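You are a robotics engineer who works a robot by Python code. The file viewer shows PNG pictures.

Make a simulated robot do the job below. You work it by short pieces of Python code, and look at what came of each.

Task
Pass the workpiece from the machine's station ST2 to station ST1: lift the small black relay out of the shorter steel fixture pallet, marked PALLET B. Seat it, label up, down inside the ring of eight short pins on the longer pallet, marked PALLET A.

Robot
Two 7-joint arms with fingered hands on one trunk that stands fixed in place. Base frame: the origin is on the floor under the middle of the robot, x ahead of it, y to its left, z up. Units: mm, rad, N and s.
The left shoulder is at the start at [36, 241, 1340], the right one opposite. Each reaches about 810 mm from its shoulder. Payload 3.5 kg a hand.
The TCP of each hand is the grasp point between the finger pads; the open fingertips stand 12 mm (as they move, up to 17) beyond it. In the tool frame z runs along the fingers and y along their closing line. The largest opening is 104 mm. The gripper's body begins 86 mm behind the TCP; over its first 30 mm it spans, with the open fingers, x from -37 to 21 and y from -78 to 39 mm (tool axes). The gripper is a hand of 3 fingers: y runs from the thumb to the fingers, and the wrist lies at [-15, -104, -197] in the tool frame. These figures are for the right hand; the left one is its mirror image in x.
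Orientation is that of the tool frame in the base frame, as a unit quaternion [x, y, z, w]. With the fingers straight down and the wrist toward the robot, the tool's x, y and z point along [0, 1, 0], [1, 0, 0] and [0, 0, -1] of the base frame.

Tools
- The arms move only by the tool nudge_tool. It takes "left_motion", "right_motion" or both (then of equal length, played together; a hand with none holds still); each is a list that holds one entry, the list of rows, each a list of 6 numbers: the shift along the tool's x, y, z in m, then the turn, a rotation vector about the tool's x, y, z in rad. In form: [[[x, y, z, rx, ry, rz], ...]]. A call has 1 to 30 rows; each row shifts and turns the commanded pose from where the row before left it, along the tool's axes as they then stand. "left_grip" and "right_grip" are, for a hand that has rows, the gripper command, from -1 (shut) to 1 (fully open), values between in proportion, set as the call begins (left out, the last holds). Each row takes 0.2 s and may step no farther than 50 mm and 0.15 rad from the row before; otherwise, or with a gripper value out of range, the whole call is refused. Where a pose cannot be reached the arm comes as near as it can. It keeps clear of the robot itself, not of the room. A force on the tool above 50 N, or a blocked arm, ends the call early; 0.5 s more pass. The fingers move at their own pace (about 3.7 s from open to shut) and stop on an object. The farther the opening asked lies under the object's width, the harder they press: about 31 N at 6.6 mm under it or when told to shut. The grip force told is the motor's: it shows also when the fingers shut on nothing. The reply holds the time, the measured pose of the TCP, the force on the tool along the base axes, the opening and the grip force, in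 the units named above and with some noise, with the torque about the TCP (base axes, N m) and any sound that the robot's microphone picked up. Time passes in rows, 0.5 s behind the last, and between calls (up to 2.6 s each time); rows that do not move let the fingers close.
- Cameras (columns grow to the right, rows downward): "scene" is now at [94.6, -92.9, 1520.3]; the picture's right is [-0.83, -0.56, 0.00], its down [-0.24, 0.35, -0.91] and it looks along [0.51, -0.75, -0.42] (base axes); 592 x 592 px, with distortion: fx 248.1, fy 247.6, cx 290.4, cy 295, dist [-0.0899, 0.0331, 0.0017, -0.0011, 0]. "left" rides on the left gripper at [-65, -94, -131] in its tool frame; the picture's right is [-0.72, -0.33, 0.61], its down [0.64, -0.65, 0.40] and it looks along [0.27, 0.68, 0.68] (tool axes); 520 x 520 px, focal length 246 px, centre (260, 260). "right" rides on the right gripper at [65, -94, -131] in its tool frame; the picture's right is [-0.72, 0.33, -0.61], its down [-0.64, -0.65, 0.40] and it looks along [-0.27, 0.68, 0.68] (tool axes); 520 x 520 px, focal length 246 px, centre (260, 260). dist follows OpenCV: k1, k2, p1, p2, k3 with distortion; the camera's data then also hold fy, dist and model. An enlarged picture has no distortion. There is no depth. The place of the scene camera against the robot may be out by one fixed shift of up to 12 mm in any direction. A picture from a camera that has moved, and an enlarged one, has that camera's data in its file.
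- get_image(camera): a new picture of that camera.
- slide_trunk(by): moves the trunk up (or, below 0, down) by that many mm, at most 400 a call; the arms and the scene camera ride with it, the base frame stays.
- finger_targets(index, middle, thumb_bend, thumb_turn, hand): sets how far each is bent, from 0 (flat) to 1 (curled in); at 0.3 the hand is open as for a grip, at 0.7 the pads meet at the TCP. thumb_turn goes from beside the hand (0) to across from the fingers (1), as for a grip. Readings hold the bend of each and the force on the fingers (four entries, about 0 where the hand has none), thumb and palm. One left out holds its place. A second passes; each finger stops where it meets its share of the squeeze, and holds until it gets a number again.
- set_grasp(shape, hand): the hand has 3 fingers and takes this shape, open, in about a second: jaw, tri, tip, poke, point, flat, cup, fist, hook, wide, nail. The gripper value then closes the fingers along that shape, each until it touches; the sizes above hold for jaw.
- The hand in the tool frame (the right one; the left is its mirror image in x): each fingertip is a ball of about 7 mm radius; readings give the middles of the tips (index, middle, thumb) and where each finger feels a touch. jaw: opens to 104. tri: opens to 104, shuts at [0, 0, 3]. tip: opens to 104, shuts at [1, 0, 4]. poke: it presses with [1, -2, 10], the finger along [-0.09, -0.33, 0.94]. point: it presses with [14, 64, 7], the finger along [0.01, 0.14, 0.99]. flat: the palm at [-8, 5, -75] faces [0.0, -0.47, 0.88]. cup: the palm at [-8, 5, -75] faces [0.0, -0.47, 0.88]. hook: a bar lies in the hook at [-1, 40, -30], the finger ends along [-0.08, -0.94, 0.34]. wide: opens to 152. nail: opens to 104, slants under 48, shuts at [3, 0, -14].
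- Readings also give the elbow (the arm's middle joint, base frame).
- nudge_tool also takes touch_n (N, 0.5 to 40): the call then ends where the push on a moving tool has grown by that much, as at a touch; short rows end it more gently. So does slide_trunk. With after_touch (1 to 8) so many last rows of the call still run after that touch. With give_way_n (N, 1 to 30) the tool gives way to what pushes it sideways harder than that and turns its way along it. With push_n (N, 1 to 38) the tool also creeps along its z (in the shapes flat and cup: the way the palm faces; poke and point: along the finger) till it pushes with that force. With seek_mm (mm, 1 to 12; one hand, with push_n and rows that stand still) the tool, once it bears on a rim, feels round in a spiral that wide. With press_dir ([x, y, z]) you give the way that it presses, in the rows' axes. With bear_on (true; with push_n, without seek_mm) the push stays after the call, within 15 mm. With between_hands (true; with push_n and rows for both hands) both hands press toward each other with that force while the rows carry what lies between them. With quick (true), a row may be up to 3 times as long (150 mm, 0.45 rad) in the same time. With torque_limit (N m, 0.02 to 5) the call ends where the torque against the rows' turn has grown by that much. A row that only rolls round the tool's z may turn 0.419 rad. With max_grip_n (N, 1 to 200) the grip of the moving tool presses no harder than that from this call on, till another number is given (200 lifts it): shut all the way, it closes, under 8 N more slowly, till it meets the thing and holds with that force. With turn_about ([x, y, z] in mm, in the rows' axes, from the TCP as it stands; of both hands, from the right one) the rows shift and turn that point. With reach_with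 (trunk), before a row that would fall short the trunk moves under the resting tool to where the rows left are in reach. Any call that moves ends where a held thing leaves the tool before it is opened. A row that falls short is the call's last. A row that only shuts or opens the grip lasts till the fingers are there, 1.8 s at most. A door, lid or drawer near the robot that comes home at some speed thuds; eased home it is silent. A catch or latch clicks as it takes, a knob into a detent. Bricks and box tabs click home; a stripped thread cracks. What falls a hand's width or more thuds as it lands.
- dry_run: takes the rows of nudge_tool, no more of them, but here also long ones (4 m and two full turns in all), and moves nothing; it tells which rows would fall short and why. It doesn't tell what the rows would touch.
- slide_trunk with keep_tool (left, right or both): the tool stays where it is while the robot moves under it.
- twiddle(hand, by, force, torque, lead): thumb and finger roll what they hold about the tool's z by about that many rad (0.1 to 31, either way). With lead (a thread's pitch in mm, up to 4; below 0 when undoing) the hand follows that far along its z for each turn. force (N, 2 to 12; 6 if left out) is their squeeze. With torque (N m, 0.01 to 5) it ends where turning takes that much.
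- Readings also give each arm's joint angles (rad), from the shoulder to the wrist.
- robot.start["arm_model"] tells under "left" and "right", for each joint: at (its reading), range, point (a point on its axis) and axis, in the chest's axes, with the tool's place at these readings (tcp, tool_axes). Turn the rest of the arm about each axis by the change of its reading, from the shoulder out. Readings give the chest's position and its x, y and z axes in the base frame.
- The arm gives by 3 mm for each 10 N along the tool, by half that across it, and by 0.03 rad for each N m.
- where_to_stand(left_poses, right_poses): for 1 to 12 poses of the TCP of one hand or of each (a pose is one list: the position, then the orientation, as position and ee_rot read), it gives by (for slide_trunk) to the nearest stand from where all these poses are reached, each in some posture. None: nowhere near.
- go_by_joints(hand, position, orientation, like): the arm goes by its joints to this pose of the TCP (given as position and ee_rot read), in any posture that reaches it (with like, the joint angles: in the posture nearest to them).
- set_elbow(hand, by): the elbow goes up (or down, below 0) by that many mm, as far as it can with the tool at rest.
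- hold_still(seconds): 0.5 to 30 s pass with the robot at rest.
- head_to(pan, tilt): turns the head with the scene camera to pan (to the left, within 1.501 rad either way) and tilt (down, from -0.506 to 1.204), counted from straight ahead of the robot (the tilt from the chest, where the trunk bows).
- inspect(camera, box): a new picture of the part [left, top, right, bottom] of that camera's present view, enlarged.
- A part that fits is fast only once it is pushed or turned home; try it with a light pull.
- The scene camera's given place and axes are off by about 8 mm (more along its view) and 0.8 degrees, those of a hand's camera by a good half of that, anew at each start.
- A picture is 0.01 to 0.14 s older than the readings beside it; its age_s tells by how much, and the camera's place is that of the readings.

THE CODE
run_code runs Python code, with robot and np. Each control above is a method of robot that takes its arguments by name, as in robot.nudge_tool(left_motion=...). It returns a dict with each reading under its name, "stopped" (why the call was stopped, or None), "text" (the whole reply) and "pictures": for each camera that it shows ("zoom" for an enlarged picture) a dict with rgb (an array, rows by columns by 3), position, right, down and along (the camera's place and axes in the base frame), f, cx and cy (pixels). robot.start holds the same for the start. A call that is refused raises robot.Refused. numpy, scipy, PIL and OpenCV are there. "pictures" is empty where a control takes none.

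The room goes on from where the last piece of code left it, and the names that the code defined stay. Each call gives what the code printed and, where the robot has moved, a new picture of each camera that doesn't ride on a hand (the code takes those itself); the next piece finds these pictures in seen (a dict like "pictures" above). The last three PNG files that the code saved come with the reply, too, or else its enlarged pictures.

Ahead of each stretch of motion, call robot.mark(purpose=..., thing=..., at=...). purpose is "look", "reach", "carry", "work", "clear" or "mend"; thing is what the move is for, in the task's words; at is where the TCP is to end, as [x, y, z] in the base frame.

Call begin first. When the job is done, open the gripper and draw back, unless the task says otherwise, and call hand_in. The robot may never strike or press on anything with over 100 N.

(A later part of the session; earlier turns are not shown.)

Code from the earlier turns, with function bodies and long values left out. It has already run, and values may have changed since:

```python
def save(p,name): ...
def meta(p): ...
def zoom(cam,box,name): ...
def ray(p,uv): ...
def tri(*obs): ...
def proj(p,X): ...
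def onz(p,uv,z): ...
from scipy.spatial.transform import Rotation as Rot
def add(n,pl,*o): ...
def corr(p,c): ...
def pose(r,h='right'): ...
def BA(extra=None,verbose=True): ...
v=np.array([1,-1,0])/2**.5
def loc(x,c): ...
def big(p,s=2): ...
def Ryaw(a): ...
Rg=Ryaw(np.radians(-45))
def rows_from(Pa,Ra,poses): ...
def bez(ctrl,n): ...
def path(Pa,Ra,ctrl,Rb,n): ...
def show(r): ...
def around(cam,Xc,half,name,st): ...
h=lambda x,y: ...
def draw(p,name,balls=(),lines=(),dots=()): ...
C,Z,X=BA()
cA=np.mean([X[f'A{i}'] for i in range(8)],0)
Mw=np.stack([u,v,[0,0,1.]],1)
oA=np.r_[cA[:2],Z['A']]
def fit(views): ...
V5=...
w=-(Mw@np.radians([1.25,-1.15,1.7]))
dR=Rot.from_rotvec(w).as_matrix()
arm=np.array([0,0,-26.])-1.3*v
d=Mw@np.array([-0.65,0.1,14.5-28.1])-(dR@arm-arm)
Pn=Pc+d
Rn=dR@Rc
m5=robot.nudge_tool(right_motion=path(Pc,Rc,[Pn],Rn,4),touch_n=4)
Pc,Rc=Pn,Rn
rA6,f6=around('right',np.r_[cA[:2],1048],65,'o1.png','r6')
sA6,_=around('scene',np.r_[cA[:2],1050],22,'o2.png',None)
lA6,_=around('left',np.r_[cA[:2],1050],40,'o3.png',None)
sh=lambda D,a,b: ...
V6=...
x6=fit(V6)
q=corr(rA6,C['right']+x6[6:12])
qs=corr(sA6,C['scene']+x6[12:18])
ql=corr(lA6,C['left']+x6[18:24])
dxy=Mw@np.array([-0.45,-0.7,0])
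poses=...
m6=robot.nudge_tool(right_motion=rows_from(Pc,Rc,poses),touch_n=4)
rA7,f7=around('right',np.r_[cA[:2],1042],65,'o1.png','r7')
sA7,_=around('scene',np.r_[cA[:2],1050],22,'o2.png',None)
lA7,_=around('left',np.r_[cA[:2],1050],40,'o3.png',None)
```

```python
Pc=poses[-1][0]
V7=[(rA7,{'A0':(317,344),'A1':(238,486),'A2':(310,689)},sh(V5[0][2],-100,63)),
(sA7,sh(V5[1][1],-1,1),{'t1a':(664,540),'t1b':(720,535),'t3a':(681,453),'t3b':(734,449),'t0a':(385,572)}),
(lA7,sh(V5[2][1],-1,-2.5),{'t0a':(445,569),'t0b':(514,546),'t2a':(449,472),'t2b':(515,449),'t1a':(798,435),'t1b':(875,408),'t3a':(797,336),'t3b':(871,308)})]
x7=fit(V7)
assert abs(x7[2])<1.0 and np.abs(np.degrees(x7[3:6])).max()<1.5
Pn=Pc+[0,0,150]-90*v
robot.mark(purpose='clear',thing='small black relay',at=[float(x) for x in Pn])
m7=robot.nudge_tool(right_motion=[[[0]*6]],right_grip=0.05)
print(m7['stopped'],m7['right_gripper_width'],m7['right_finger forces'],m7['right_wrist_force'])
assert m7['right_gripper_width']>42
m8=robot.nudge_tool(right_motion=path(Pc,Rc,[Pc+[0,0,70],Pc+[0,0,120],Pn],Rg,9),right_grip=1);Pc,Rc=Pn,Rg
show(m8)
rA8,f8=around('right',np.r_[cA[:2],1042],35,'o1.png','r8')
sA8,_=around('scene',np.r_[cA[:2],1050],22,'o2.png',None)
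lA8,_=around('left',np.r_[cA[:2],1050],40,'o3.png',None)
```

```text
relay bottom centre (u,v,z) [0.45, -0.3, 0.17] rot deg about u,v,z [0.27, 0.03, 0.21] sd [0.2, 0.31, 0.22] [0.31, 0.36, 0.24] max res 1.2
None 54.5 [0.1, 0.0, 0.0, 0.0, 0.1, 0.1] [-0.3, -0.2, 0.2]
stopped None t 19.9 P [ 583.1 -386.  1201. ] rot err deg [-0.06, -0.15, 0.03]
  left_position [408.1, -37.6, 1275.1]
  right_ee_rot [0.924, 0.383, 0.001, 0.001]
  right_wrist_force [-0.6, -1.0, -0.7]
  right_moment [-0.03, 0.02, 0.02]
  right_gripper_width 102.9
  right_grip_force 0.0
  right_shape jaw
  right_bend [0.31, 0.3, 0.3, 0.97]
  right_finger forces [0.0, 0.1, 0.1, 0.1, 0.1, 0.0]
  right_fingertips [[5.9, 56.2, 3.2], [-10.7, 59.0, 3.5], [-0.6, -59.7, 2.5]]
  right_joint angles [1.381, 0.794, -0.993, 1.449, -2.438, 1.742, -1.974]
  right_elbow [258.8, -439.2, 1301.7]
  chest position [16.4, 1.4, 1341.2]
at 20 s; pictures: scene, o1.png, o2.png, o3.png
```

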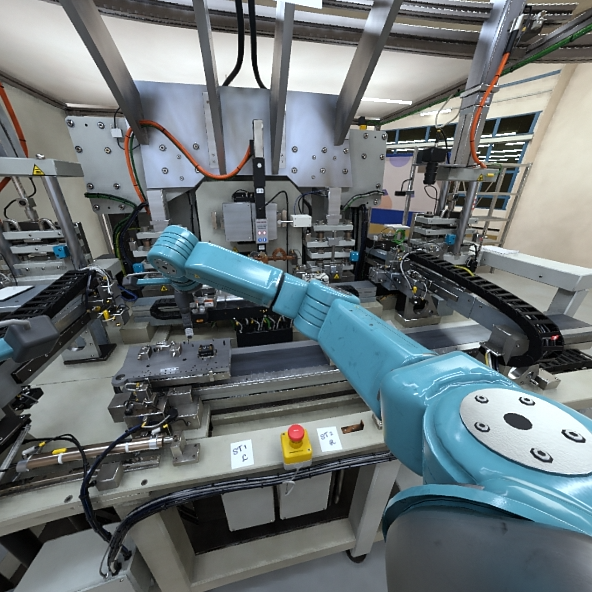

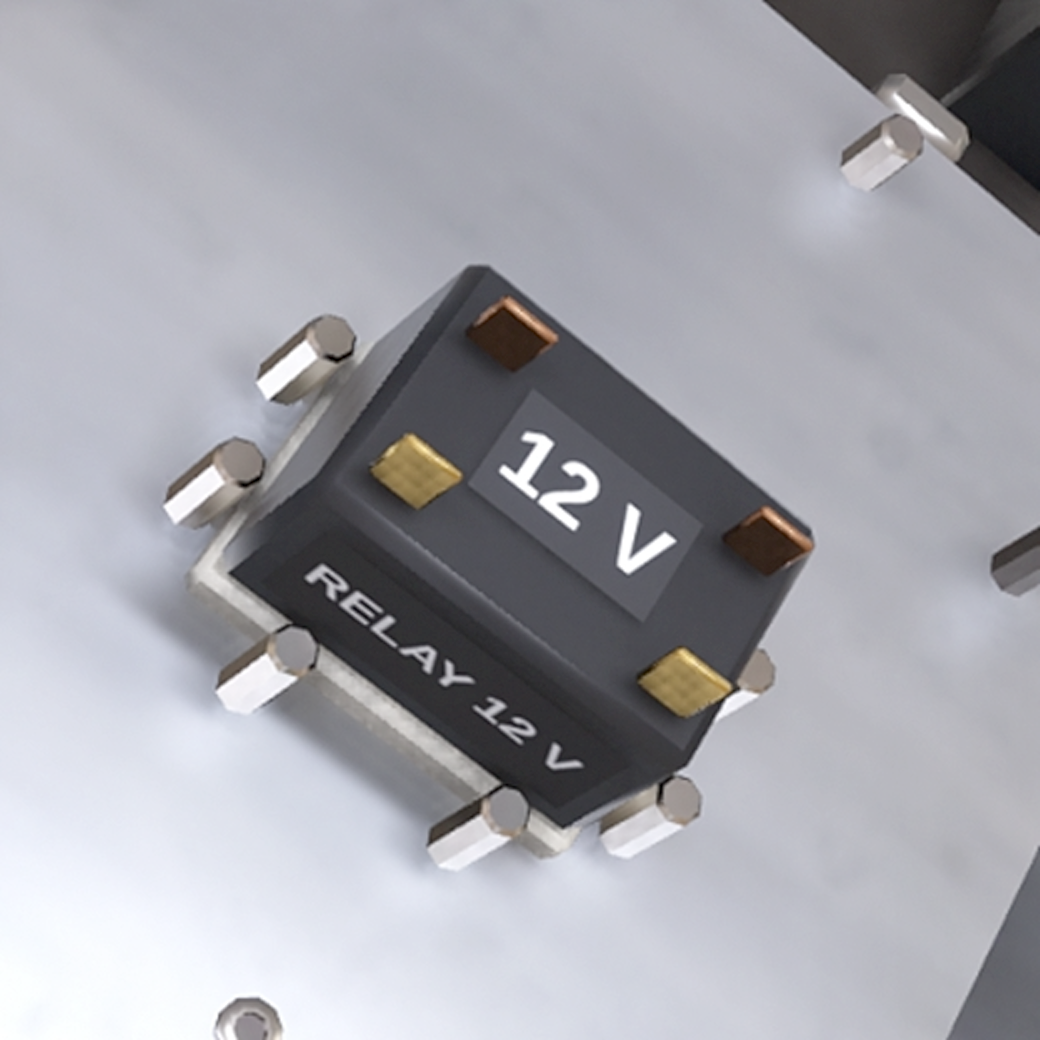

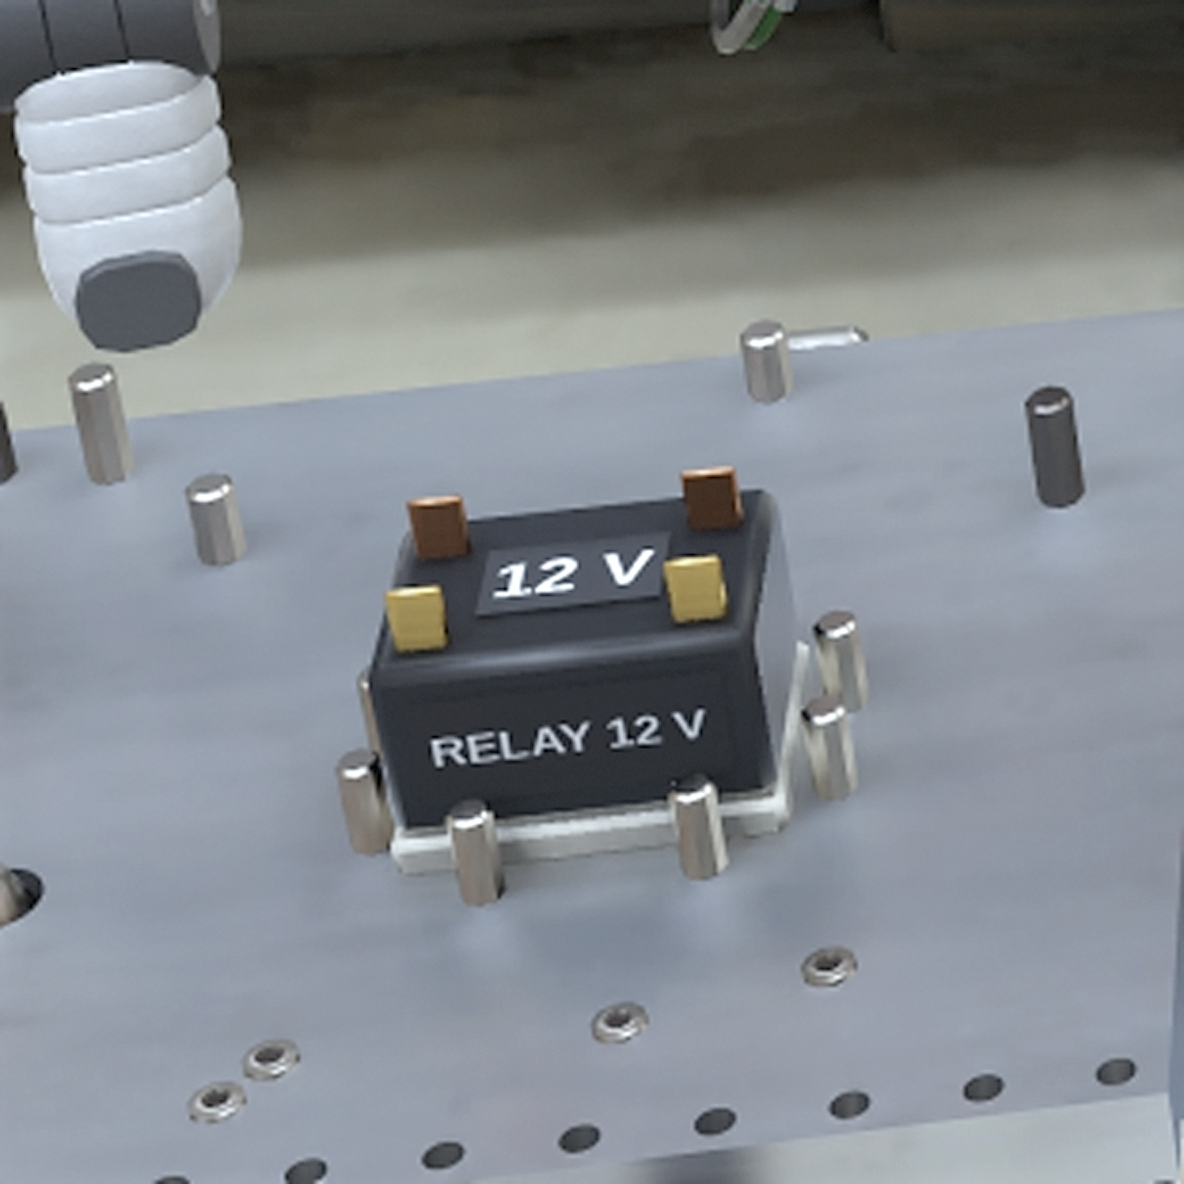

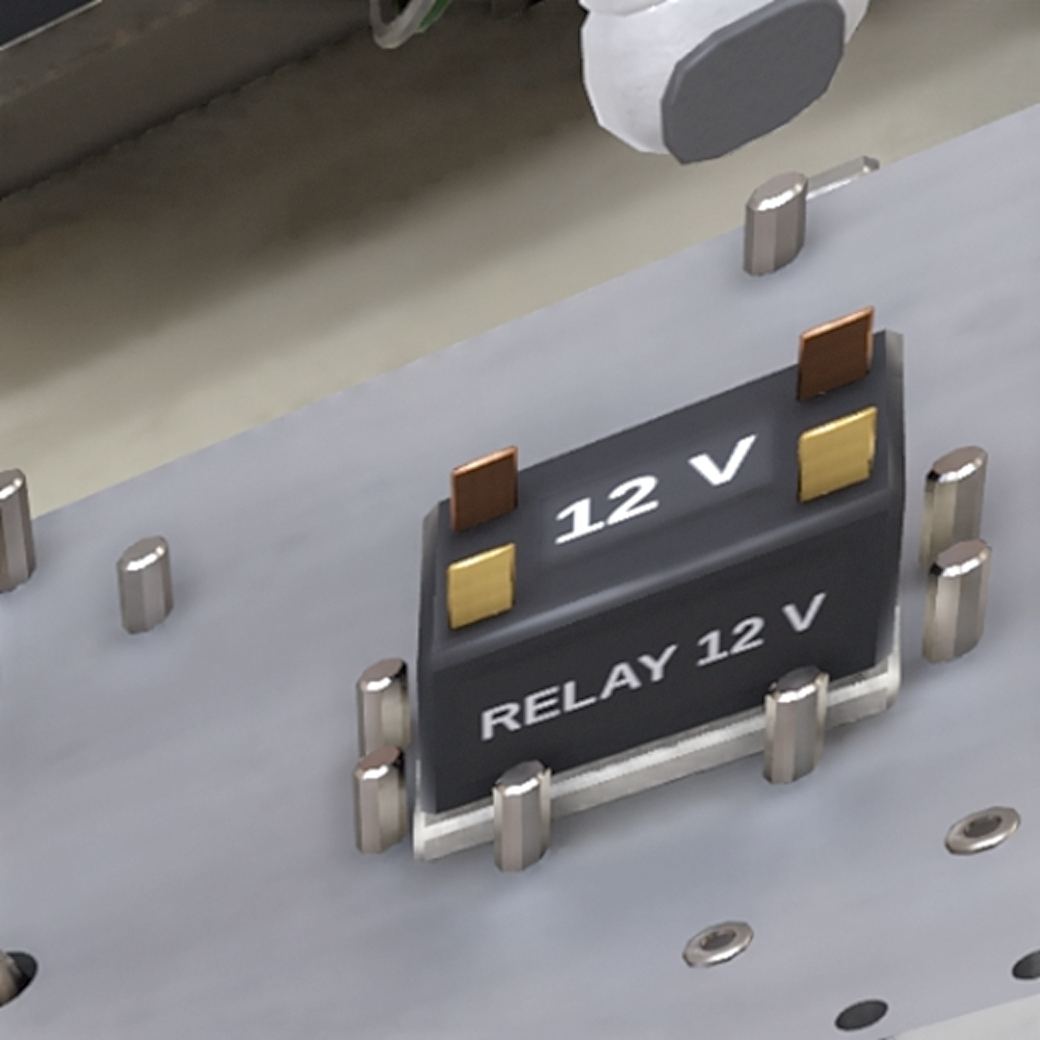

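Request:
hand_in()

```text
Handed in.
```

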